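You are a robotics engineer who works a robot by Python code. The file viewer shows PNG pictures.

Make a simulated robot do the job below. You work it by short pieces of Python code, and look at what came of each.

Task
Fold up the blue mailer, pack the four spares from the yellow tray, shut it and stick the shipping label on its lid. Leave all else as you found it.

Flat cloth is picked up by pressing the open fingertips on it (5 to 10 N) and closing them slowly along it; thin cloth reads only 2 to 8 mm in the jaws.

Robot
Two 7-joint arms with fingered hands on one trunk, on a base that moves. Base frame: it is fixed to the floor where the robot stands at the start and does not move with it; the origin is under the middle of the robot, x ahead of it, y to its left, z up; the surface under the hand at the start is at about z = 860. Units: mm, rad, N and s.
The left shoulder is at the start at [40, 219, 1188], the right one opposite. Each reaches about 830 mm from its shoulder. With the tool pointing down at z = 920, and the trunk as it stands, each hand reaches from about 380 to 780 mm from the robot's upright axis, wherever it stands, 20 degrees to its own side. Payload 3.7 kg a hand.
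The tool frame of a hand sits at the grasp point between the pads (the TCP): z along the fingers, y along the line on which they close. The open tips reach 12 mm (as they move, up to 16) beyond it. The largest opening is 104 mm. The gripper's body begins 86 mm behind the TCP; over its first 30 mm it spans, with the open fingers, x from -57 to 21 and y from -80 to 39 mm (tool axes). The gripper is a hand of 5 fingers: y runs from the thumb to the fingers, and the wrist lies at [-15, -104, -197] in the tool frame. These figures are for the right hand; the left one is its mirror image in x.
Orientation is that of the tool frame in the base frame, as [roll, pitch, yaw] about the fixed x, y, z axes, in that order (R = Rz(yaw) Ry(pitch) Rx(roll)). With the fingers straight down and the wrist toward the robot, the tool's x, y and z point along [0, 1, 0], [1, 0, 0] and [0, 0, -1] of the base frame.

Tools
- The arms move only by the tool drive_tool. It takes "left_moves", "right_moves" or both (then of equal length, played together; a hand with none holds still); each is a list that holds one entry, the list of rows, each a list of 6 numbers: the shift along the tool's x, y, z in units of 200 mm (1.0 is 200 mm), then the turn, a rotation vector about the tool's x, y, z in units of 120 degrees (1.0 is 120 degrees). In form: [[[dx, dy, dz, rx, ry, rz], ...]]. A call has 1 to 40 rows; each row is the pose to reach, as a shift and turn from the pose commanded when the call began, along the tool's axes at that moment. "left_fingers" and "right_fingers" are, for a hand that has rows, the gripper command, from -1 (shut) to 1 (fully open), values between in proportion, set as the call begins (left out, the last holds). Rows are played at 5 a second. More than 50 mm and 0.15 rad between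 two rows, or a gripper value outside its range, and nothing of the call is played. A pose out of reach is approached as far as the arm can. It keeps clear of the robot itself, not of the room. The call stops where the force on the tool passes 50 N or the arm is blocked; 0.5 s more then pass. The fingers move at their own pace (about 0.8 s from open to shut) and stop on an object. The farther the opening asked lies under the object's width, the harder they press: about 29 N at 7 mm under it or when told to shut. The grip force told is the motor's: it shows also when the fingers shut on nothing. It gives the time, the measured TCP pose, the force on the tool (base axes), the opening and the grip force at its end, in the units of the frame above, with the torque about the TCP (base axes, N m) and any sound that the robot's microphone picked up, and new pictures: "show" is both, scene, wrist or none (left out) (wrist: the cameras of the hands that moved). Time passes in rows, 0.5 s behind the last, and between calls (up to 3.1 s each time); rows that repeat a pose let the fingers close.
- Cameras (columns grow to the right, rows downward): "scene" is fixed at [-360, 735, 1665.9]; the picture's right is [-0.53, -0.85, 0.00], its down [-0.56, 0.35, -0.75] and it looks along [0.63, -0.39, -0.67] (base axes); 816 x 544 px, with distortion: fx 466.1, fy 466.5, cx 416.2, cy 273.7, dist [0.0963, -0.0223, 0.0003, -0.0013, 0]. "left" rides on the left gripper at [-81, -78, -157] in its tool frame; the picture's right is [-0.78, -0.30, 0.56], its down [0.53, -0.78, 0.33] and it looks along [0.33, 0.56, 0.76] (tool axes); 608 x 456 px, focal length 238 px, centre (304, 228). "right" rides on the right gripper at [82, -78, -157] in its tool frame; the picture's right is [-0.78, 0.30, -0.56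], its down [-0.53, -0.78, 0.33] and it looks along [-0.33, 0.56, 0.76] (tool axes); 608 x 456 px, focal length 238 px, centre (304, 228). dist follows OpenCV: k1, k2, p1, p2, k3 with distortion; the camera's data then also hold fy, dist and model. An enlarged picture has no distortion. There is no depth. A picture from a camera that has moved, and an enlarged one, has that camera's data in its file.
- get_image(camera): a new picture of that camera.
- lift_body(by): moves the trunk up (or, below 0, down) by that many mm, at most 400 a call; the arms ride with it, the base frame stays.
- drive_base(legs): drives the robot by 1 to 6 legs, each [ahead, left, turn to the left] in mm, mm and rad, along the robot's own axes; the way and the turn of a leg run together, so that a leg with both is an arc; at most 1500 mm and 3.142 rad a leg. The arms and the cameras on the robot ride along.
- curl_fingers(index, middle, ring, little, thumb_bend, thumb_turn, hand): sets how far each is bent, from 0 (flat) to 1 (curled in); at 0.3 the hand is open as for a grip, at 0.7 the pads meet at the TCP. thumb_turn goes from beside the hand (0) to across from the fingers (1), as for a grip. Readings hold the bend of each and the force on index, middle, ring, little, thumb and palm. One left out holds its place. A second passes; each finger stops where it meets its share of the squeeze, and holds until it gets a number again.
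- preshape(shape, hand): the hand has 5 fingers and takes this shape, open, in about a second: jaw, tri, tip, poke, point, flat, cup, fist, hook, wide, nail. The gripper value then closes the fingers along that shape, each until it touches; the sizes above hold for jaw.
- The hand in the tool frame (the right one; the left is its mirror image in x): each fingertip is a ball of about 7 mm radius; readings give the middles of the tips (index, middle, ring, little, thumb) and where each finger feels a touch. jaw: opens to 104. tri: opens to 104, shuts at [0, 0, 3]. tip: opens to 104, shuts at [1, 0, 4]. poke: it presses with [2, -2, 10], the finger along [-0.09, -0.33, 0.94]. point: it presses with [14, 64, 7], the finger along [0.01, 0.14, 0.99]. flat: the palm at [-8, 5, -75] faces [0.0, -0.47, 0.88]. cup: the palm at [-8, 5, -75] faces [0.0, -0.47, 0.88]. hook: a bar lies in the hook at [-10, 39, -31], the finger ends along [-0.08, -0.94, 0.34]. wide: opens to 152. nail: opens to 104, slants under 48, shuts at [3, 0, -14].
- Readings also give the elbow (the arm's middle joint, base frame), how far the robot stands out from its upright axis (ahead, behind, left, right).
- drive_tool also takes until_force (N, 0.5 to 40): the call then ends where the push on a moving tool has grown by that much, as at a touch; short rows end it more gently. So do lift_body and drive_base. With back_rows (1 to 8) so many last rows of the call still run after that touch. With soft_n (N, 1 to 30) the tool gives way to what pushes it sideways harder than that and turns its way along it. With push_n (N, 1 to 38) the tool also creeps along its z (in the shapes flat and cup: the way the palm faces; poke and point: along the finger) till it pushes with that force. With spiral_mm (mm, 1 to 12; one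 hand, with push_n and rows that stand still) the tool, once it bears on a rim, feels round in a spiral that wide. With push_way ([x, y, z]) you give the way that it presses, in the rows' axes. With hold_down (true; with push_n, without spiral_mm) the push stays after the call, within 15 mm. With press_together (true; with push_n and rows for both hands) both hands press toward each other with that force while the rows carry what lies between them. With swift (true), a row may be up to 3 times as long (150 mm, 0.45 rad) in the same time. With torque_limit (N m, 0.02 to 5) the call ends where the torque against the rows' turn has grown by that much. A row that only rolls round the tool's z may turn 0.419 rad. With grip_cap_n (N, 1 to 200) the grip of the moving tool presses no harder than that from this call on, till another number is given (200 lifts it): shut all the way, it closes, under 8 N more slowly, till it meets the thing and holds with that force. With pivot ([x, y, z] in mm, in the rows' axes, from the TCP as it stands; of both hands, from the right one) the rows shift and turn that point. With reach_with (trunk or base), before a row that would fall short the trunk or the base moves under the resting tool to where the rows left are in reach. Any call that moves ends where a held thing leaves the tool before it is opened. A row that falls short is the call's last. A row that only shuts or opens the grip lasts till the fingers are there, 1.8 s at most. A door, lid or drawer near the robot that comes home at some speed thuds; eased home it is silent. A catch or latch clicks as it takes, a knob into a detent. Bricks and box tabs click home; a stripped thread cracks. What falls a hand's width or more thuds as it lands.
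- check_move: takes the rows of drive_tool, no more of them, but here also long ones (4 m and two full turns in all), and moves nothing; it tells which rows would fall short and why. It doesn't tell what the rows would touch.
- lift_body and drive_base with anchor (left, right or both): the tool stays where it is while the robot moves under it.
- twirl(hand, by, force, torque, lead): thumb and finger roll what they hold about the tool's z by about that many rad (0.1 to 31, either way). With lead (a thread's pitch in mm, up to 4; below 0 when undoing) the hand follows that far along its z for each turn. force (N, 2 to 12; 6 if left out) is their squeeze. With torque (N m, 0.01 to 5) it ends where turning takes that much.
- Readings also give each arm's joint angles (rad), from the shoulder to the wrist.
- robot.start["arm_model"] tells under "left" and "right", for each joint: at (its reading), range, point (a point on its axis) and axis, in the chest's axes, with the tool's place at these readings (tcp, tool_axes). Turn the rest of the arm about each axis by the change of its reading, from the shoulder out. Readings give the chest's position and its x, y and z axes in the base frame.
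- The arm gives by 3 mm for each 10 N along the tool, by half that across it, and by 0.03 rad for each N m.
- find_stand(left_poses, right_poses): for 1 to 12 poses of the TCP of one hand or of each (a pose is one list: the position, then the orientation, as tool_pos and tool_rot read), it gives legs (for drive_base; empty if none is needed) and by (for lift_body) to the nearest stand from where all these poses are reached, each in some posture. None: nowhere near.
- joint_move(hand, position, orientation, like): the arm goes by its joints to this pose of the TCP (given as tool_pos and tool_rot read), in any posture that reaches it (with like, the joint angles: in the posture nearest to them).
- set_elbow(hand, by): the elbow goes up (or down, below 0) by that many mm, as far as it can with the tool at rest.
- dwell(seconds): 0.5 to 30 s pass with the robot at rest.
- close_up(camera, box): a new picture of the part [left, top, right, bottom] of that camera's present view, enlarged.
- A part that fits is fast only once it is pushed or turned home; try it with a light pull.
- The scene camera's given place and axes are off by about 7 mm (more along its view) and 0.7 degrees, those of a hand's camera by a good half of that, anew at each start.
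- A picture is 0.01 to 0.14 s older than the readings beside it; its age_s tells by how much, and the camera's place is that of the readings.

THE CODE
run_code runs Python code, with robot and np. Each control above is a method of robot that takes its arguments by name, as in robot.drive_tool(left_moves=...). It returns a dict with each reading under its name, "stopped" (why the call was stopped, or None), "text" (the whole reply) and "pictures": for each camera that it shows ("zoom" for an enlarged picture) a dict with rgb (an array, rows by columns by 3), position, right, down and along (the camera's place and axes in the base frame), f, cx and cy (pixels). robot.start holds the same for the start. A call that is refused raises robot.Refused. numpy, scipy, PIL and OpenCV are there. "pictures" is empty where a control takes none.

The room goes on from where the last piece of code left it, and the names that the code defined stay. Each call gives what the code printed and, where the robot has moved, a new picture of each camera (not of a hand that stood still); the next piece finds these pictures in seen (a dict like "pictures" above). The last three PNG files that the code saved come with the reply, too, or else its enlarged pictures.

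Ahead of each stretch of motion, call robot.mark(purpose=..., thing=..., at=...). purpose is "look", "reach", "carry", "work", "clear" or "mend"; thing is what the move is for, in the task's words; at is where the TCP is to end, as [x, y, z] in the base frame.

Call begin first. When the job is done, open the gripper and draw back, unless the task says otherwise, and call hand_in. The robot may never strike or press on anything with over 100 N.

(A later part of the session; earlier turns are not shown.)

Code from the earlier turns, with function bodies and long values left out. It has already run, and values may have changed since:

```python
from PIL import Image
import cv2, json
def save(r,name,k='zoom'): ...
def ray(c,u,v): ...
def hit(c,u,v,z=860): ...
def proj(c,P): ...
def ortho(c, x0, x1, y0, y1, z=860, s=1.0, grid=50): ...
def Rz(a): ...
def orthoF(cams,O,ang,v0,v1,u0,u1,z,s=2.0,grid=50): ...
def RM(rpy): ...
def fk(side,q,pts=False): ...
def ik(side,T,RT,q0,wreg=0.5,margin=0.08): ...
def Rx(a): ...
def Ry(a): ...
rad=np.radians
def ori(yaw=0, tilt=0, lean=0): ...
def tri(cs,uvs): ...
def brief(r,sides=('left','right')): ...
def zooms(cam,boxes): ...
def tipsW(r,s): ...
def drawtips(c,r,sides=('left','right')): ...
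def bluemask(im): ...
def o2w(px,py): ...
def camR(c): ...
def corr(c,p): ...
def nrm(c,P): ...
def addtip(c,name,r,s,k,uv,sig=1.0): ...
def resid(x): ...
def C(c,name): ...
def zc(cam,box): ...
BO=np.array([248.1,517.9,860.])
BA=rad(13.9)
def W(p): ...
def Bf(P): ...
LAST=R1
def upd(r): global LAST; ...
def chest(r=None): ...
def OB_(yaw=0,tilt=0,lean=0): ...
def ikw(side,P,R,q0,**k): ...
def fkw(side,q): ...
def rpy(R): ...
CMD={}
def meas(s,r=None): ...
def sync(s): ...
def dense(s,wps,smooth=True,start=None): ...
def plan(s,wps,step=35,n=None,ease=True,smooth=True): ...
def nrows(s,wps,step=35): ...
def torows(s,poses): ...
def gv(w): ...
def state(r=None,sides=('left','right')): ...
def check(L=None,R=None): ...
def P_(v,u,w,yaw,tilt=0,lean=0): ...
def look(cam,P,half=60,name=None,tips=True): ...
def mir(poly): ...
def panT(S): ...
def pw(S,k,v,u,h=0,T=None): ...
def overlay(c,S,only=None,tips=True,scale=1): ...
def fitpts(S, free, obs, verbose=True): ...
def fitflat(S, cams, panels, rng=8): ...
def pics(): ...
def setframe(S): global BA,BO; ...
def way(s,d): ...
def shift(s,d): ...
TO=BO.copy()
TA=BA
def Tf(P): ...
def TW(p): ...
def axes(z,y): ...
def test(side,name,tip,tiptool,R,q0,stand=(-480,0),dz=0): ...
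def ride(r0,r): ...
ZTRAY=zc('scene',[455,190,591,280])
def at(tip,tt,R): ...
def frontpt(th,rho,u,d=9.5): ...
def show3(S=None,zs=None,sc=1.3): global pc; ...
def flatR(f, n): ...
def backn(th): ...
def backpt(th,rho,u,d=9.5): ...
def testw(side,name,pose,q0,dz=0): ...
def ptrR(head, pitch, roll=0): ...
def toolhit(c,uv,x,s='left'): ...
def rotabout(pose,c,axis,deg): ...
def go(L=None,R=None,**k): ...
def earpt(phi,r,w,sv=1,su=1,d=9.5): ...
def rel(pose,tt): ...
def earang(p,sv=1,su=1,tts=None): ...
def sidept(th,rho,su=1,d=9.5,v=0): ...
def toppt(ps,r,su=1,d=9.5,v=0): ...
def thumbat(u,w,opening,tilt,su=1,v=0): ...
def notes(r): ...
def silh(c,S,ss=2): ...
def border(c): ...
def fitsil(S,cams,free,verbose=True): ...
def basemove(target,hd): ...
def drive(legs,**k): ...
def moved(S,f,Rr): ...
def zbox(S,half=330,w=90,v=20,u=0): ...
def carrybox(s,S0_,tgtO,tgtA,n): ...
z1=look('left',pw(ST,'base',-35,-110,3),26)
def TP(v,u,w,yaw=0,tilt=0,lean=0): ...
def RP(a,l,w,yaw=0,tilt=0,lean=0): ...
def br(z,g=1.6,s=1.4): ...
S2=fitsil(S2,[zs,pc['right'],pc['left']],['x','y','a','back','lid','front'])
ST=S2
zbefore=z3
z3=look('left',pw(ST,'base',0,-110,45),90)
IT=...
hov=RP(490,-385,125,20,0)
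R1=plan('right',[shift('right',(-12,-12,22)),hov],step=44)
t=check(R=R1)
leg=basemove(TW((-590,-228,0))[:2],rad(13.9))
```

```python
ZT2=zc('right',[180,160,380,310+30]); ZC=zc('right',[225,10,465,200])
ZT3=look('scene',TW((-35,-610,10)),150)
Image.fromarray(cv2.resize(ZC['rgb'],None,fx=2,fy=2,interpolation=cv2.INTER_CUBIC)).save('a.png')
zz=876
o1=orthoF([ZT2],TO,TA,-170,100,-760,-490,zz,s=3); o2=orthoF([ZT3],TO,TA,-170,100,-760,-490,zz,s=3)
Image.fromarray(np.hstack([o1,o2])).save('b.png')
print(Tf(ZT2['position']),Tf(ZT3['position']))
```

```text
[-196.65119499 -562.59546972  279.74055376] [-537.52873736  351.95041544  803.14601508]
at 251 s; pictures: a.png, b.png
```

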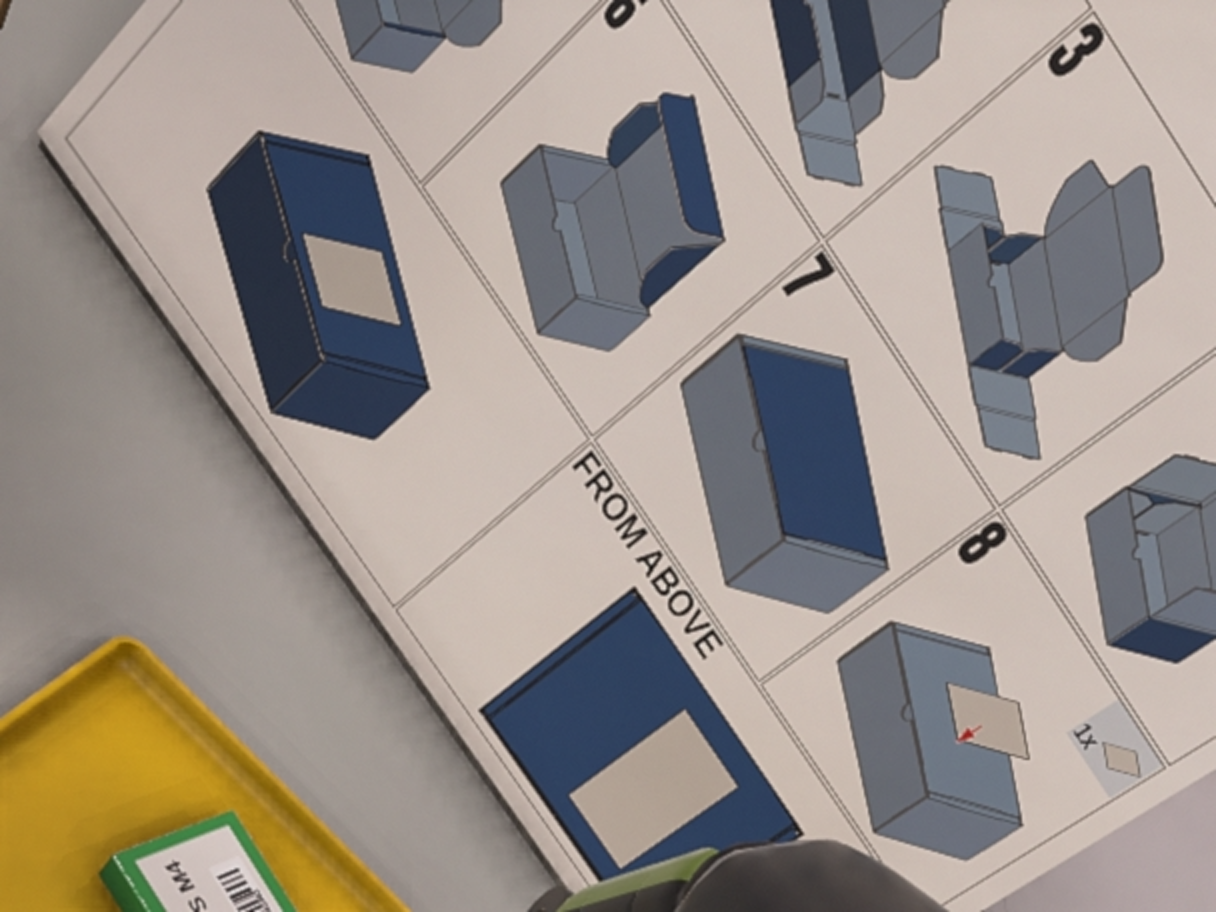

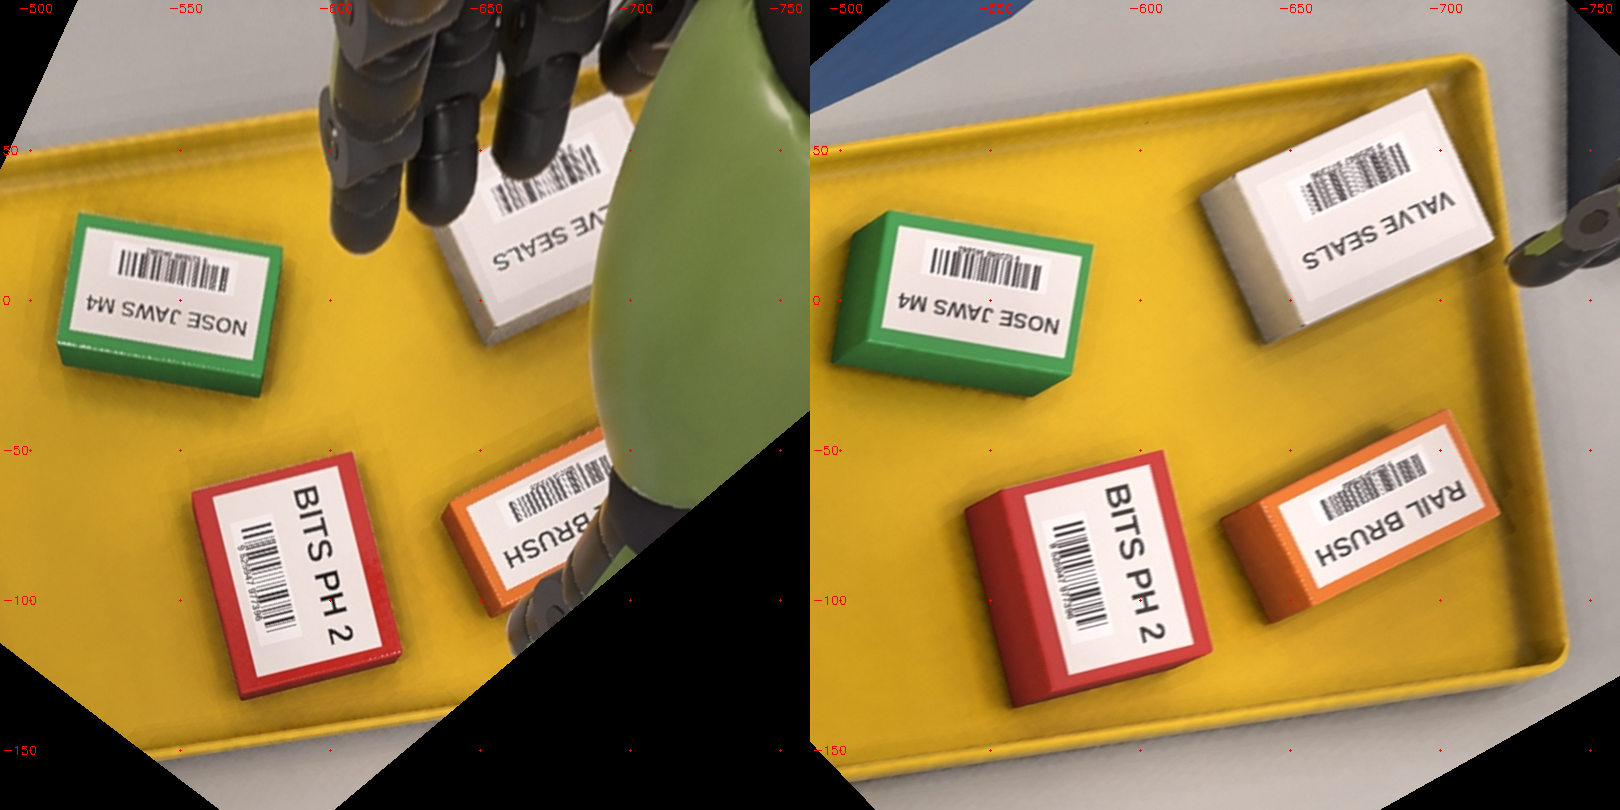

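```python
IT={'white':(31,-675,24,55.3),'red':(-90.6,-588.9,103.6,55.3),'green':(1.8,-546.8,-10,44.3),'orange':(-68.3,-681.3,24,39)}
def itpose(k,w,dx=0,dy=0):
    v,u,a,wd=IT[k]; p=np.array([v,u,0])+Rz(rad(a))@np.array([dy,dx,0]); return TP(p[0],p[1],w,a)
def drawitems(c,z=16,scale=1.4,L=69):
    im=cv2.resize(drawtips(c,LAST),None,fx=scale,fy=scale,interpolation=cv2.INTER_CUBIC)
    for k,(v,u,a,wd) in IT.items():
        Q=np.array([TW(np.array([v,u,z])+Rz(rad(a))@np.array([sy*wd/2,sx*L/2,0])) for sy,sx in ((1,1),(1,-1),(-1,-1),(-1,1))])
        if (((Q-c['position'])@c['along'])>20).all(): cv2.polylines(im,[np.round(((proj(c,Q)+.5)*scale-.5)*16).astype(np.int32)],True,(0,0,255),1,cv2.LINE_AA,4)
    return im
g=itpose('white',36,19,-3.5)
R1=plan('right',[itpose('white',70,19,-22),g],step=36)
t=check(R=R1)
if 'every row' in t:
    robot.mark(purpose='reach',thing='white spare (valve seals)',at=[float(x) for x in itpose('white',17,19,-3.5)[0]])
    r=go(R=R1,rw=66)
    z1=look('right',TW((40,-668,16)),75); z2=look('scene',TW((40,-668,16)),90)
    Image.fromarray(np.hstack([drawitems(z1,scale=544/456*1.2)[:652],drawitems(z2,scale=1.2)[:652]])).save('a.png')
    print(LAST['right_fingertips'],np.round(Tf(meas('right')[0])-Tf(g[0]),1))
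```

```text
every row is in reach
right fingertips at the last pose, as now bent (base frame): [[463.0, -85.0, 892.0], [473.0, -98.0, 892.0], [484.0, -112.0, 896.0], [491.0, -124.0, 910.0], [395.0, -146.0, 893.0]]
stopped: None | t 252.9 | chest z 1112.2 | []
  left tcp [-91.6 273.2 170. ] F [ 0.3  0.2 -0.1] open 73.3 ff [0.0, 0.0, 0.1, 0.0, 0.0, 0.0] q [ 0.94  1.46 -0.53  2.26  1.48 -1.14  0.39]
     idx [-55.7 250.3 174.3] mid [-49.4 266.3 173.7] thumb [-129.7  289.3  158.1]
  right tcp [ 132.1 -435.4   35.6] F [-0.1 -0.1  0.5] open 65.9 ff [0.0, 0.0, 0.0, 0.1, 0.1, 0.0] q [ 1.12  0.85 -0.66  0.98  1.31 -1.26 -0.52]
     idx [ 165.7 -412.1   32.5] mid [ 173.1 -428.    31.5] thumb [  95.3 -453.2   32.4]
Traceback (most recent call last):
  File "code97", line 17, in <module>
    Image.fromarray(np.hstack([drawitems(z1,scale=544/456*1.2)[:652],drawitems(z2,scale=1.2)[:652]])).save('a.png')
                    ~~~~~~~~~^^^^^^^^^^^^^^^^^^^^^^^^^^^^^^^^^^^^^^^^^^^^^^^^^^^^^^^^^^^^^^^^^^^^^^^
ValueError: all the input array dimensions except for the concatenation axis must match exactly, but along dimension 0, the array at index 0 has size 652 and the array at index 1 has size 650
at 253 s; pictures: scene, right, 560_zoom.png, 562_zoom.png
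```

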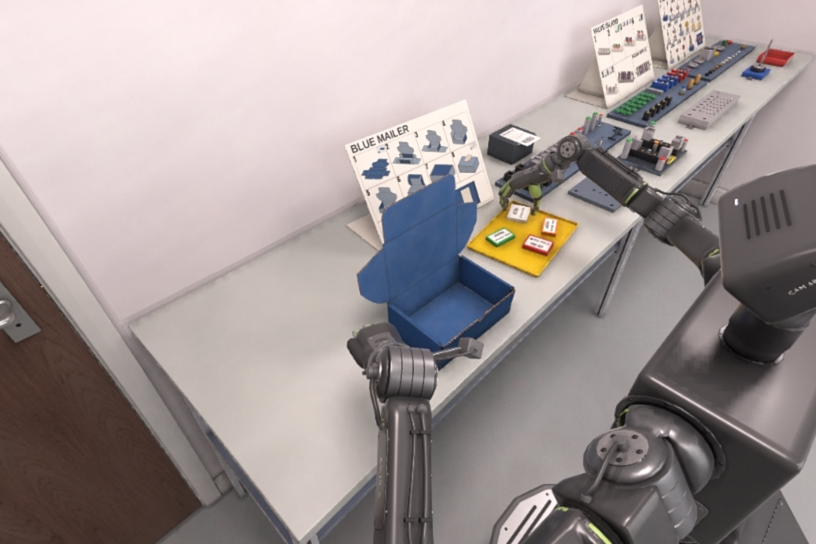

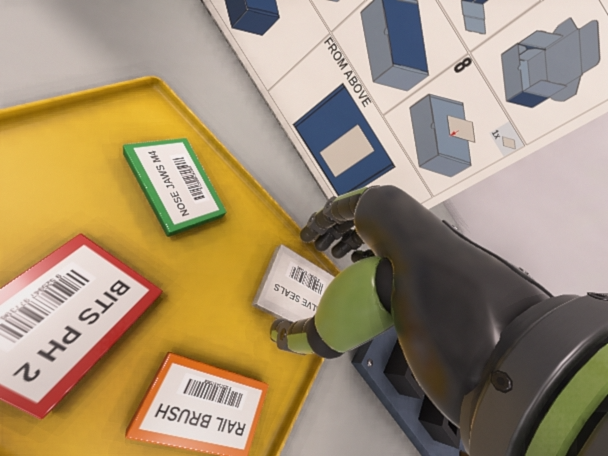

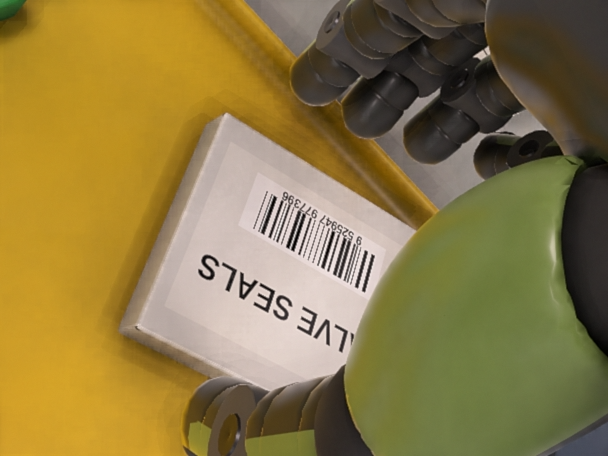

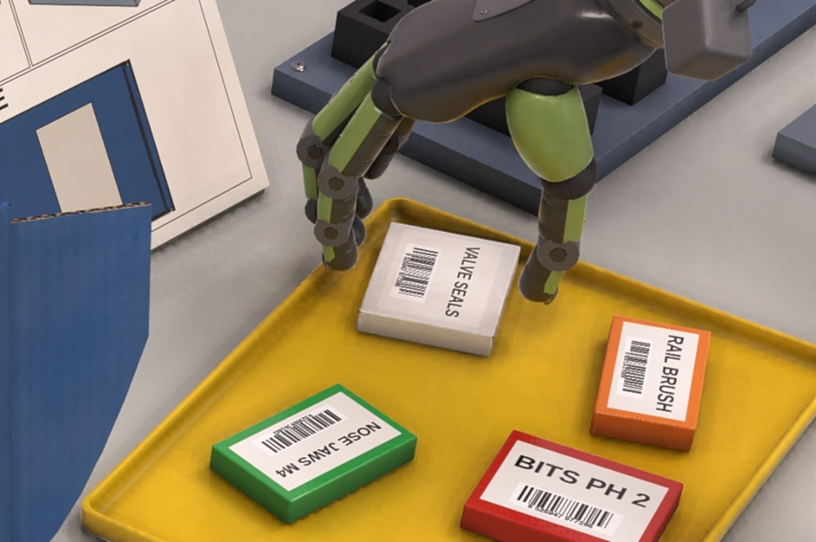

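```python
def hs(*ims):
    H=max(i.shape[0] for i in ims); return np.hstack([np.pad(i,((0,H-i.shape[0]),(0,0),(0,0))) for i in ims])
pc=pics(); ZFA=zc('right',[270,70,430,200])
Image.fromarray(hs(drawitems(z1,scale=1.3),drawitems(pc['right'],scale=1.4))).save('a.png')
Image.fromarray(cv2.resize(ZFA['rgb'],None,fx=2,fy=2,interpolation=cv2.INTER_CUBIC)).save('b.png')
print(LAST['right_fingertips'],np.round(Tf(meas('right')[0])-Tf(g[0]),1))
v,u,a,wd=IT['white']
for t_ in LAST['right_fingertips']:
    P,R=meas('right'); print(np.round(Rz(-rad(a))@(Tf(P+R@np.array(t_))-[v,u,0]),1))
```

```text
[[6.6, 40.3, 3.1], [-10.9, 40.2, 4.2], [-28.7, 40.5, 0.2], [-41.0, 38.6, -11.0], [-0.2, -40.9, 3.2]] [ 5.4 -2.5 -0.4]
[40.7 21.1 32.5]
[40.6  3.6 31.5]
[ 41.  -14.2  35.6]
[ 39.1 -26.4  46.8]
[-40.5  14.2  32.4]
at 253 s; pictures: a.png, b.png
```

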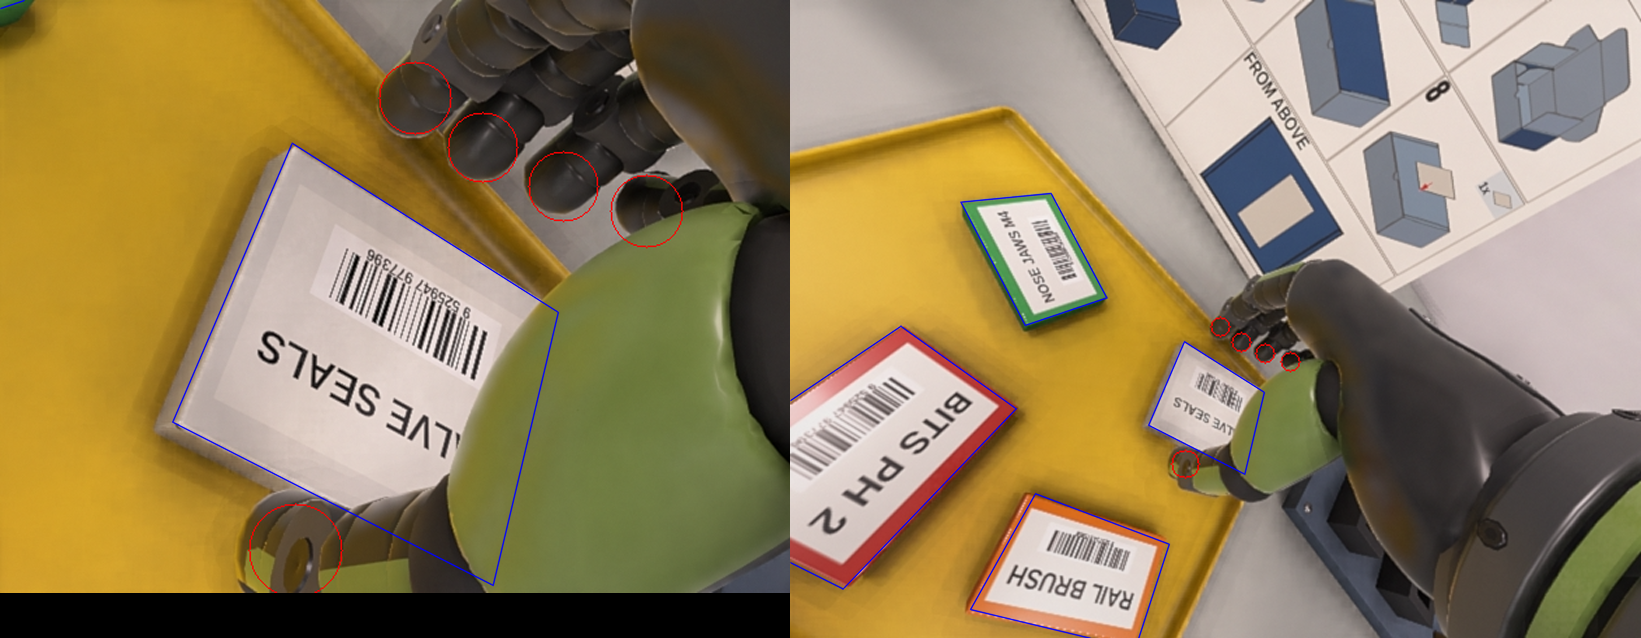

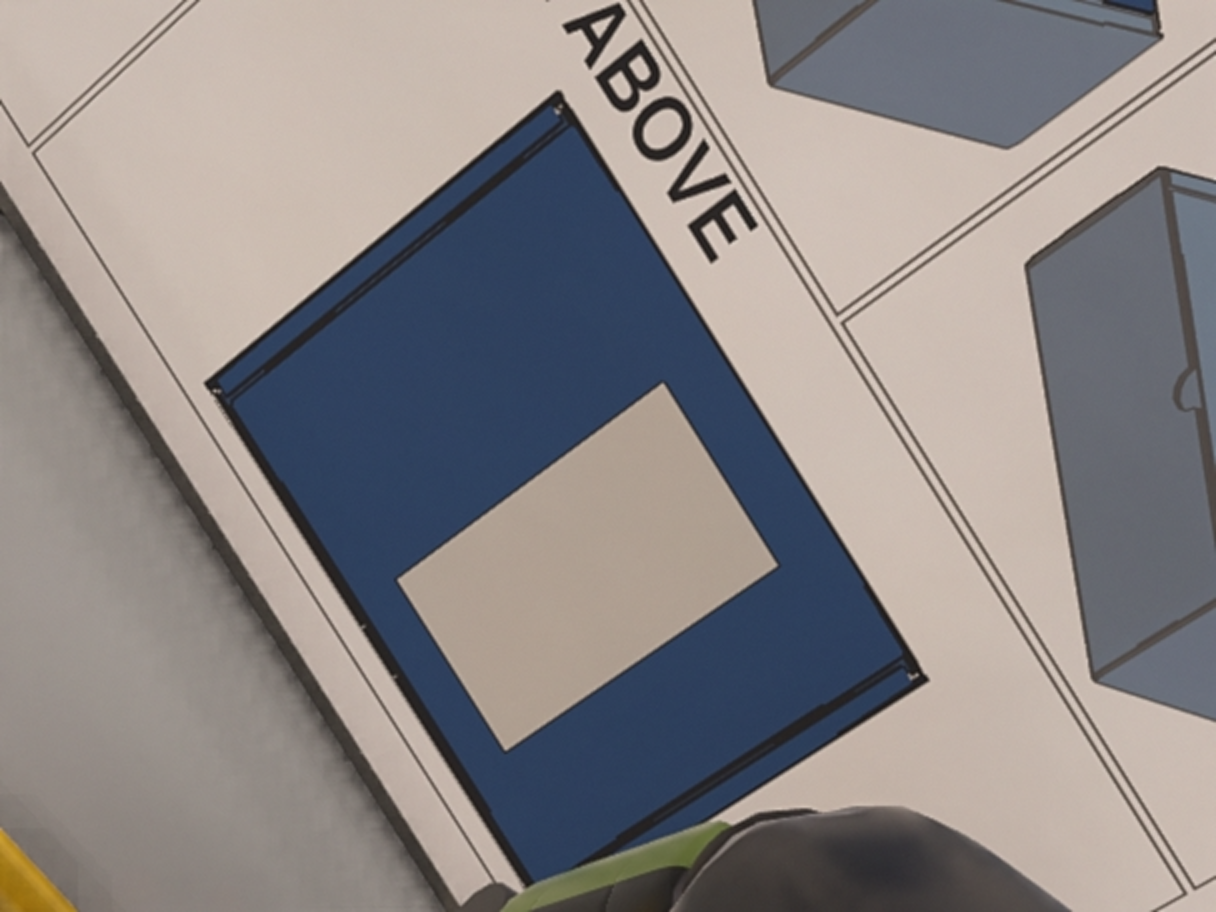

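```python
r0=robot.get_image(camera='right'); print([k for k in r0.keys()][:8])
if 'right_tool_pos' in r0: print(np.round(Tf(r0['right_tool_pos'])-Tf(g[0]),1))
print(np.round(Tf(CMD['right'][0])-Tf(g[0]),1))
print(np.round(Tf(pc['right']['position'])-Tf(z1['position']),1), np.round(Tf(seen['right']['position'])-Tf(C(seen['right'],'right')['position']),1))
```

```text
['stopped', 'text', 'taken', 'pictures']
[ 5.4 -2.5 -0.4]
[0. 0. 0.] [-4.1  0.6  2. ]
at 253 s; pictures: none, as the robot has not moved
```

```python
R1=[itpose('white',w,19,-3.5) for w in (32,27,23,20,17,15,13)]
r=go(R=R1,until_force=2.5)
def itrel(k):
    v,u,a,wd=IT[k]; P,R=meas('right')
    print([np.round(Rz(-rad(a))@(Tf(P+R@np.array(t_))-[v,u,0]),1).tolist() for t_ in LAST['right_fingertips']], LAST.get('right_touch'))
itrel('white')
z1=look('right',TW((40,-668,16)),75); z2=look('scene',TW((40,-668,16)),90)
Image.fromarray(hs(drawitems(z1,scale=1.3),drawitems(z2,scale=1.1))).save('a.png')
```

```text
stopped: stopped in row 7 (right hand): the force on the tool changed by as much as was asked; the commanded pose now lies on the row's line, as far along as the tool got | t 255.1 | chest z 1112.2 | []
  left tcp [-91.3 273.5 169.8] F [-0.  -0.1 -0.6] open 73.3 ff [0.0, 0.1, 0.1, 0.0, 0.0, 0.1] q [ 0.94  1.46 -0.53  2.26  1.48 -1.14  0.39]
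     idx [-55.4 250.5 174.1] mid [-49.1 266.5 173.5] thumb [-129.4  289.6  157.9]
  right tcp [ 126.1 -430.8   15.7] F [0.4 0.3 0. ] open 65.6 ff [0.0, 0.9, 0.0, 0.0, 0.0, 0.0] q [ 1.06  0.86 -0.65  1.01  1.32 -1.23 -0.51]
     idx [ 159.6 -407.5   12.5] mid [ 167.  -423.4   11.4] thumb [  89.2 -448.6   12.6]
[[37.3, 27.8, 12.5], [37.1, 10.3, 11.4], [37.4, -7.5, 15.4], [35.6, -19.8, 26.6], [-43.9, 21.1, 12.6]] [None, [-8.0, 40.3, 12.7], None, None, None]
at 255 s; pictures: scene, right, a.png
```

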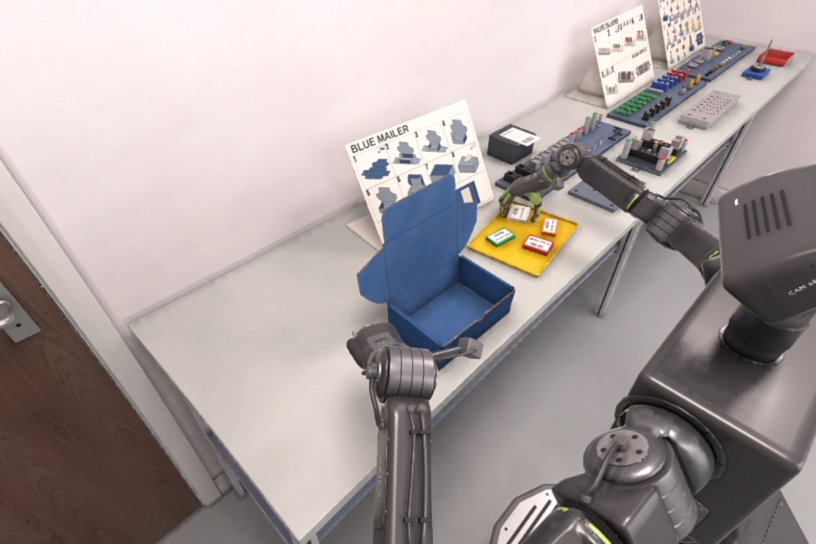

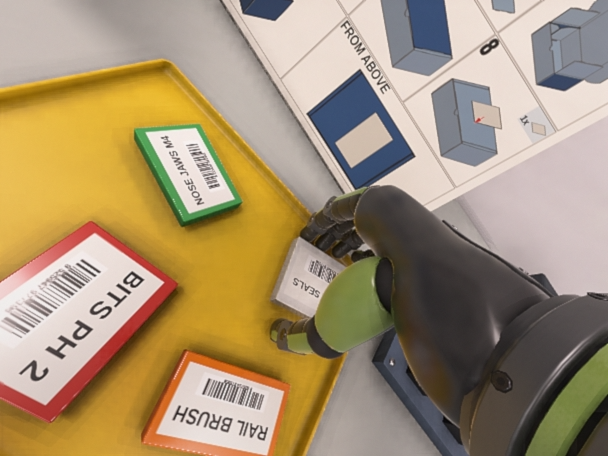

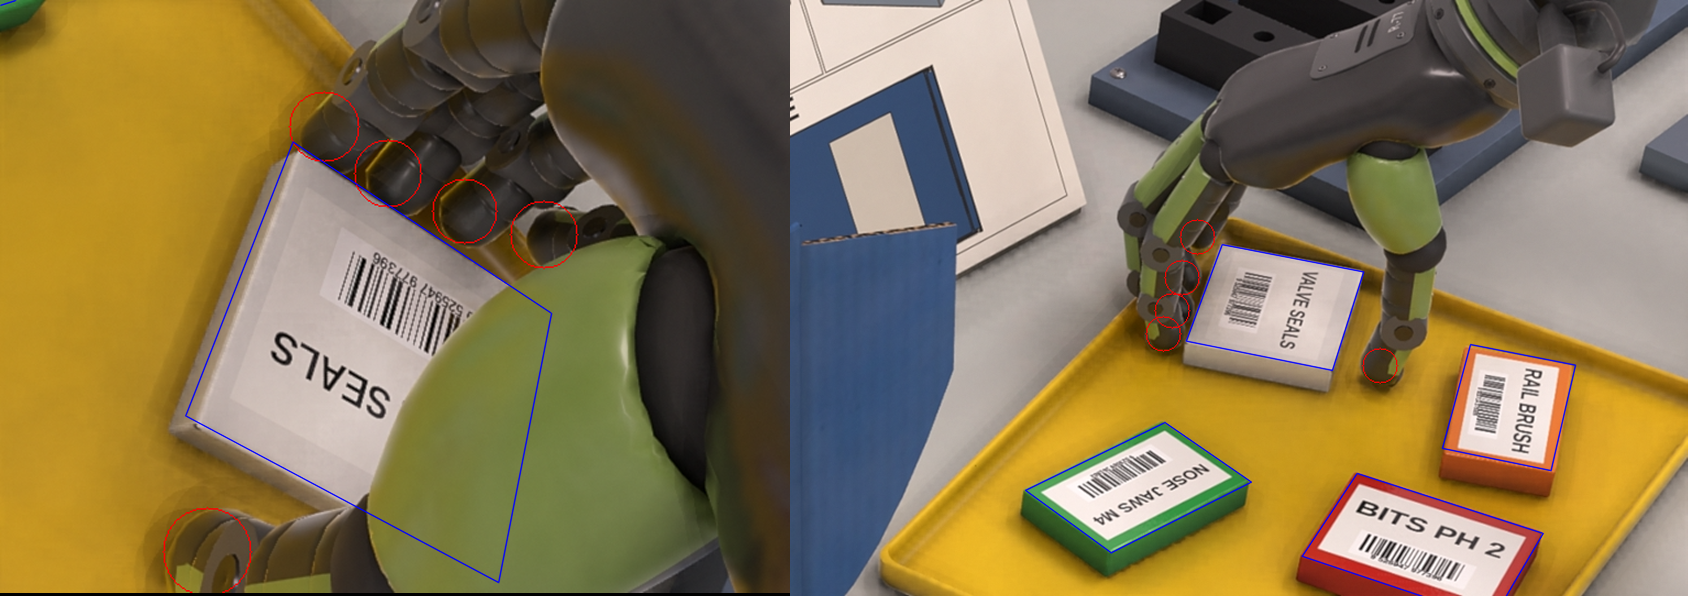

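```python
w=itpose('white',15.8,19,-3.5)
r=go(R=[w]*4,rw=0,grip_cap_n=12); itrel('white'); print(LAST['right_gripper_force'])
if 48<LAST['right_gripper_width']<58 and LAST['right_finger forces'][4]>3:
    robot.mark(purpose='carry',thing='white spare (valve seals)',at=[float(x) for x in W((2,-21,14))])
    r=go(R=plan('right',[itpose('white',30,19,-5),itpose('white',58,24,-16)],n=3))
z1=look('right',meas('right')[0],75); z2=look('scene',meas('right')[0],110)
Image.fromarray(hs(br(z1,1,1.2),z2['rgb'])).save('a.png')
```

```text
stopped: None | t 256.4 | chest z 1112.2 | []
  left tcp [-91.5 273.3 169.9] F [ 0.1 -0.  -0.6] open 73.3 ff [0.0, 0.1, 0.0, 0.0, 0.1, 0.0] q [ 0.94  1.46 -0.53  2.26  1.48 -1.14  0.39]
     idx [-55.6 250.3 174.2] mid [-49.3 266.4 173.6] thumb [-129.6  289.4  158. ]
  right tcp [ 126.5 -434.6   15.5] F [-1.2 -0.4  1.1] open 51.4 ff [3.8, 2.1, 0.9, 0.1, 5.6, 0.1] q [ 1.06  0.86 -0.65  0.99  1.32 -1.23 -0.52]
     idx [ 152.2 -415.    10.9] mid [ 161.  -430.5   11.7] thumb [  95.  -449.1   12.5]
[[27.4, 24.3, 10.9], [28.6, 6.5, 11.7], [27.6, -10.3, 15.2], [39.2, -24.3, 27.2], [-38.9, 18.1, 12.5]] [[8.1, 29.3, 6.2], [-10.0, 28.6, 5.1], [-27.7, 27.2, 1.1], None, [0.6, -29.4, 2.3]]
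11.9
stopped: None | t 257.4 | chest z 1112.2 | []
  left tcp [-91.5 273.2 170. ] F [-0.7 -1.2 -0.7] open 73.3 ff [0.1, 0.1, 0.1, 0.0, 0.1, 0.1] q [ 0.94  1.46 -0.53  2.26  1.48 -1.14  0.39]
     idx [-55.6 250.2 174.3] mid [-49.3 266.3 173.7] thumb [-129.6  289.3  158.1]
  right tcp [ 112.8 -435.2   58.2] F [-0.1  0.4 -0.8] open 49.4 ff [5.8, 4.1, 1.5, 0.0, 11.6, 0.0] q [ 1.1   0.91 -0.64  1.09  1.32 -1.31 -0.45]
     idx [ 138.6 -415.6   53.6] mid [ 146.9 -431.3   53.7] thumb [  81.4 -448.8   54.9]
at 257 s; pictures: scene, right, a.png
```

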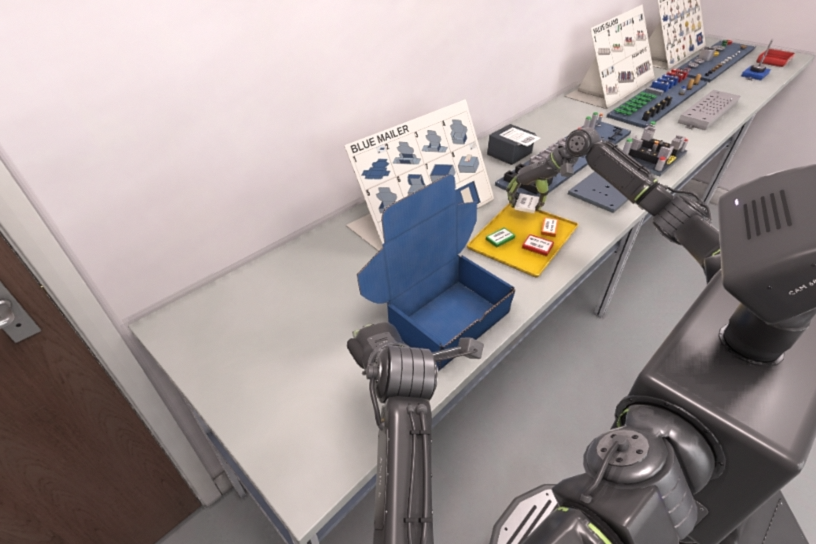

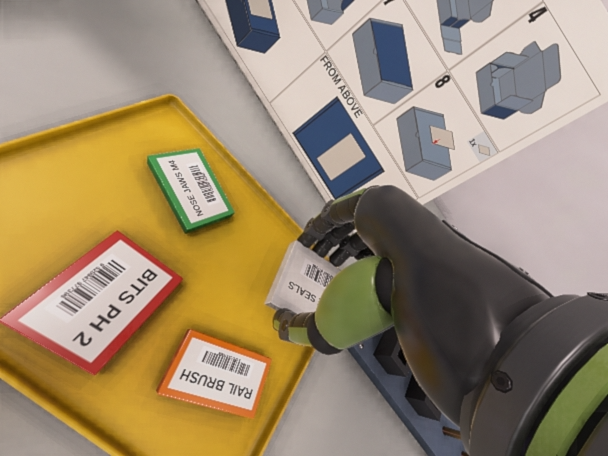

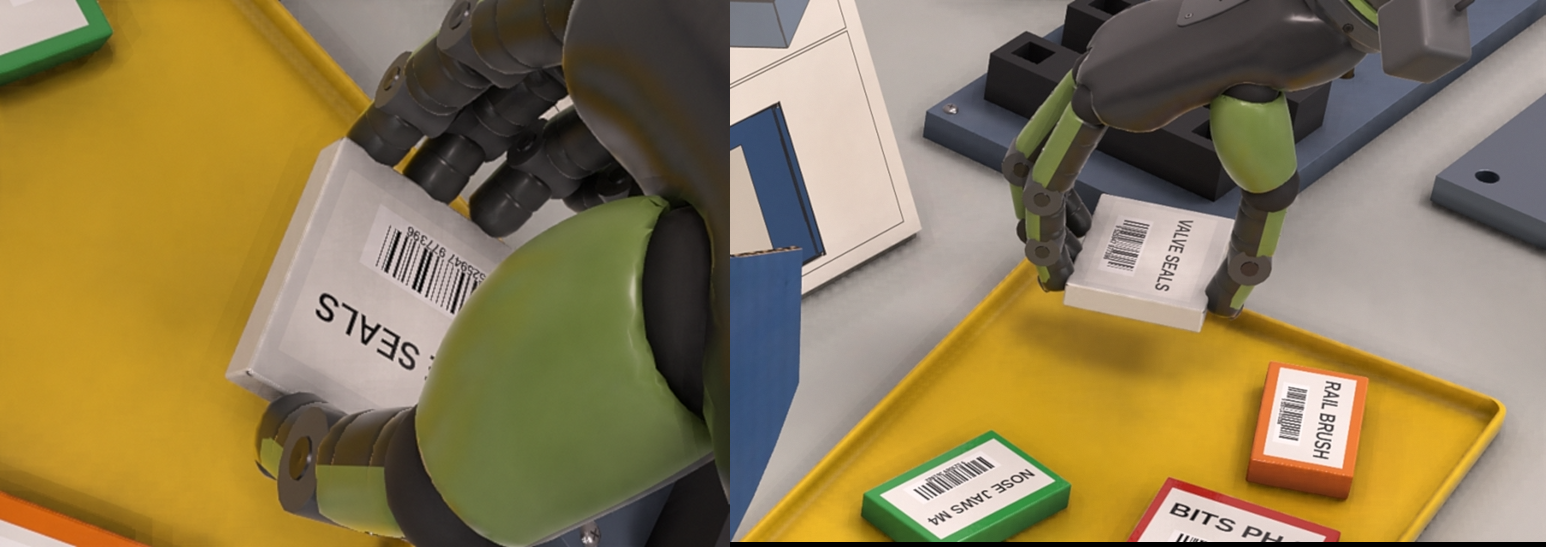

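```python
def place(u,wfloor,pre,v=3,yaw=0):
    wps=pre+[P_(v-2,-175,118,yaw+2),P_(v,min(u-18,-45) if u<0 else -20,112,yaw),P_(v,u,70,yaw),P_(v,u,wfloor+7,yaw)]
    R1=plan('right',wps,step=40)
    t=robot.check_move(right_moves=[torows('right',R1)])['text']
    if 'every row' not in t: print(t); return None
    r=go(R=R1,quiet=True)
    if r['stopped']: state(r); return None
    return go(R=[P_(v,u,wfloor+d,yaw) for d in (4,2,0,-2,-4)],until_force=2.5)
r=place(-23,15.3,[P_(30,-335,105,14)])
zs=zbox(ST,200,50,0,0); show3(ST,zs)
```

```text
stopped: stopped in row 5 (right hand): the force on the tool changed by as much as was asked; the commanded pose now lies on the row's line, as far along as the tool got | t 263.6 | chest z 1111.3 | []
  left tcp [-90.9 273.9 170. ] F [-0.4 -0.8  0.6] open 73.3 ff [0.1, 0.0, 0.0, 0.1, 0.1, 0.1] q [ 0.94  1.46 -0.53  2.26  1.48 -1.14  0.39]
     idx [-55.  250.9 174.3] mid [-48.7 266.9 173.7] thumb [-129.   290.   158.1]
  right tcp [  3.1 -24.5  13.3] F [0.3 0.4 1.5] open 49.7 ff [7.0, 4.5, 1.2, 0.0, 11.8, 0.0] q [ 1.22  0.37 -1.29  1.85  0.64 -1.66  1.32]
     idx [ 34.8 -17.9   8.8] mid [ 35.6 -35.7   9.1] thumb [-30.7 -23.2   9.7]
at 264 s; pictures: scene, right, b.png, c.png
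```

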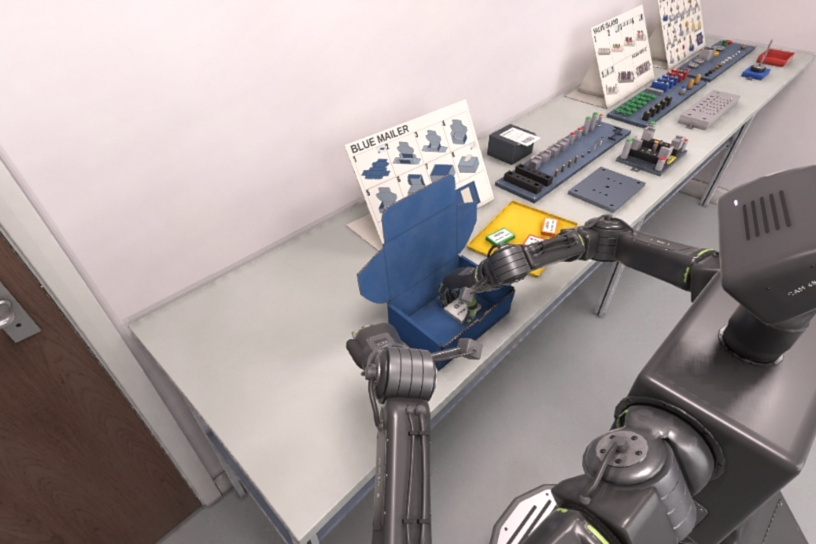

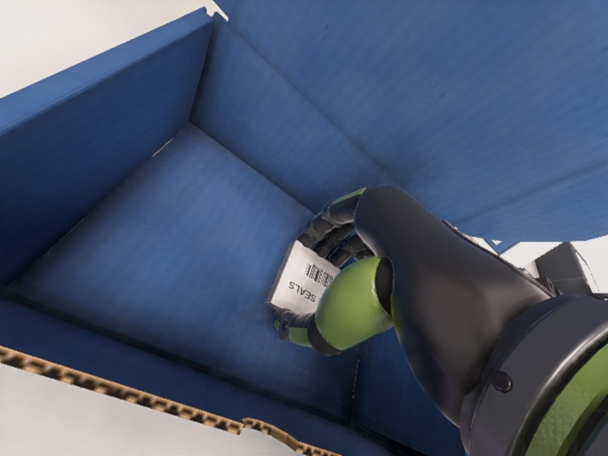

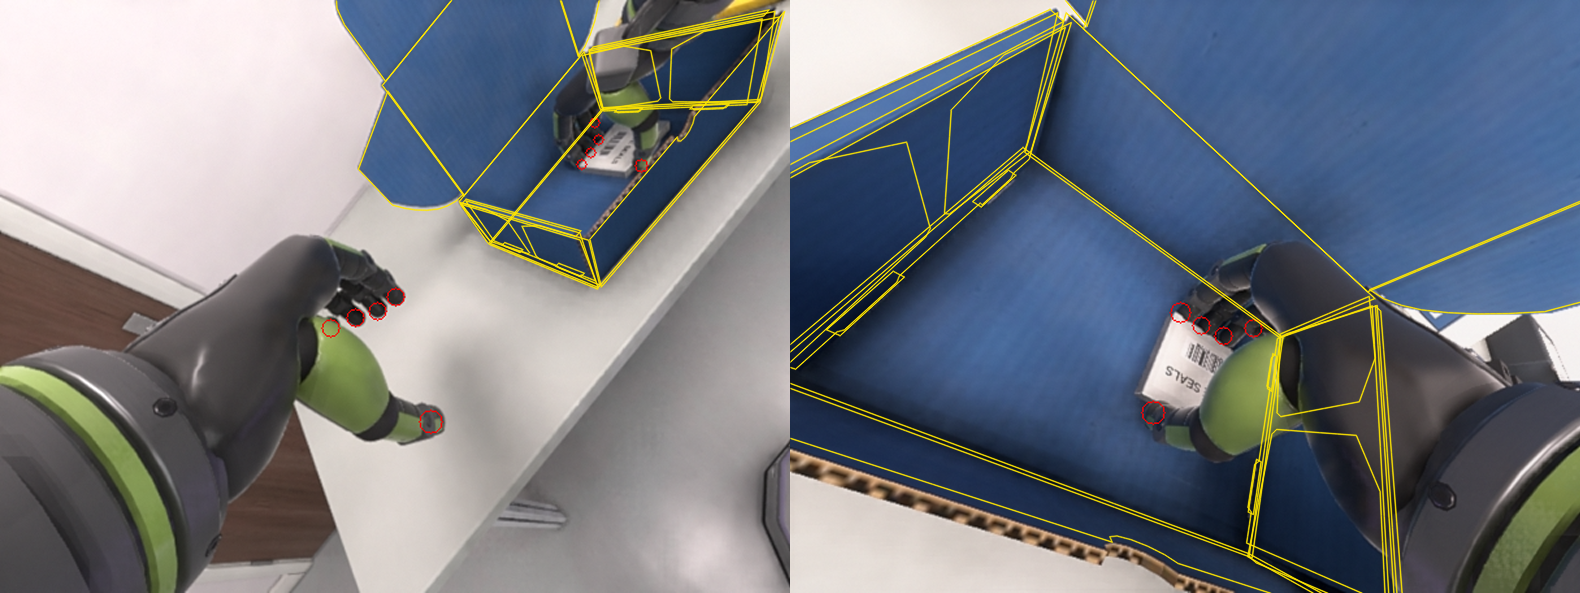

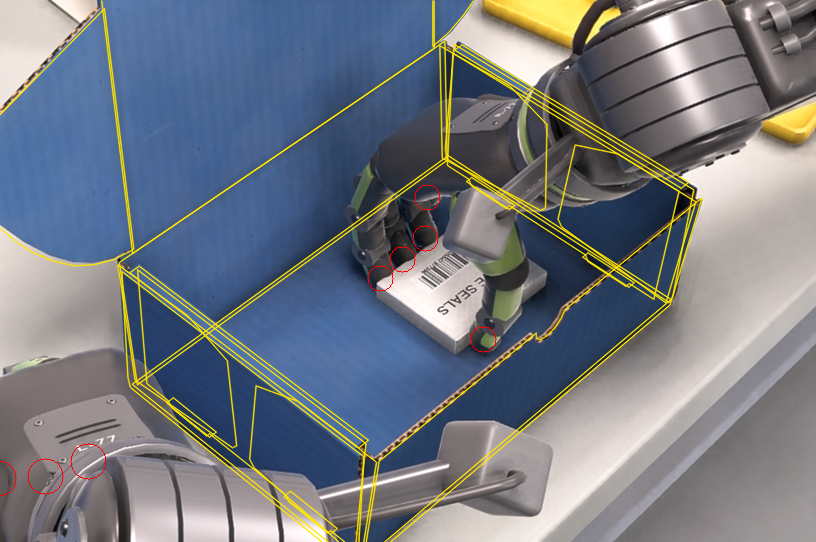

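```python
def leave_and_fetch(k,opening,dx=2):
    P0=Bf(CMD['right'][0]); v,u,a,wd=IT[k]; yb=a+13.9-np.degrees(BA)
    robot.mark(purpose='clear',thing='spare in the mailer',at=[float(x) for x in W((P0[0],P0[1],105))])
    r=go(R=[shift('right',(0,0,.5)),shift('right',(0,0,1))],rw=opening,quiet=True)
    wps=[P_(P0[0],P0[1],65,0),P_(0,min(P0[1]-25,-20),106,yb*.08),P_(-12,-175,116,yb*.4),itpose(k,72,dx),itpose(k,24,dx)]
    R1=plan('right',wps,step=42)
    t=robot.check_move(right_moves=[torows('right',R1)])['text']; print(len(R1))
    if 'every row' not in t: print(t); return None
    robot.mark(purpose='reach',thing=k+' spare',at=[float(x) for x in itpose(k,15.5,dx)[0]])
    return R1
R1=leave_and_fetch('red',68)
if R1:
    R1=R1[:-1]+[itpose('red',33,2)]
    r=go(R=R1); itrel('red')
    z1=look('right',itpose('red',16)[0],80); z2=look('scene',W((0,-190,16)),330)
    Image.fromarray(hs(drawitems(z1,scale=1.3),drawitems(z2,scale=1.1))).save('a.png')
```

```text
21
stopped: None | t 269.7 | chest z 1111.5 | []
  left tcp [-91.5 274.3 170.3] F [-1.2  0.4 -0.4] open 73.3 ff [0.0, 0.0, 0.0, 0.1, 0.0, 0.1] q [ 0.94  1.46 -0.54  2.27  1.48 -1.13  0.39]
     idx [-55.6 251.4 174.6] mid [-49.3 267.4 174. ] thumb [-129.6  290.4  158.4]
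  right tcp [  13.8 -365.5   33. ] F [0.  0.5 0.6] open 70.3 ff [0.1, 0.0, 0.0, 0.1, 0.0, 0.1] q [ 1.18  0.85 -0.86  1.    1.79 -1.86 -1.63]
     idx [  -3.3 -326.2   29.1] mid [  14.1 -323.    29.3] thumb [  24.6 -407.4   29.7]
[[42.7, 6.6, 29.1], [41.3, -11.1, 29.3], [42.6, -27.3, 32.7], [44.4, -43.0, 46.3], [-43.0, 0.8, 29.7]] None
at 270 s; pictures: scene, right, a.png
```

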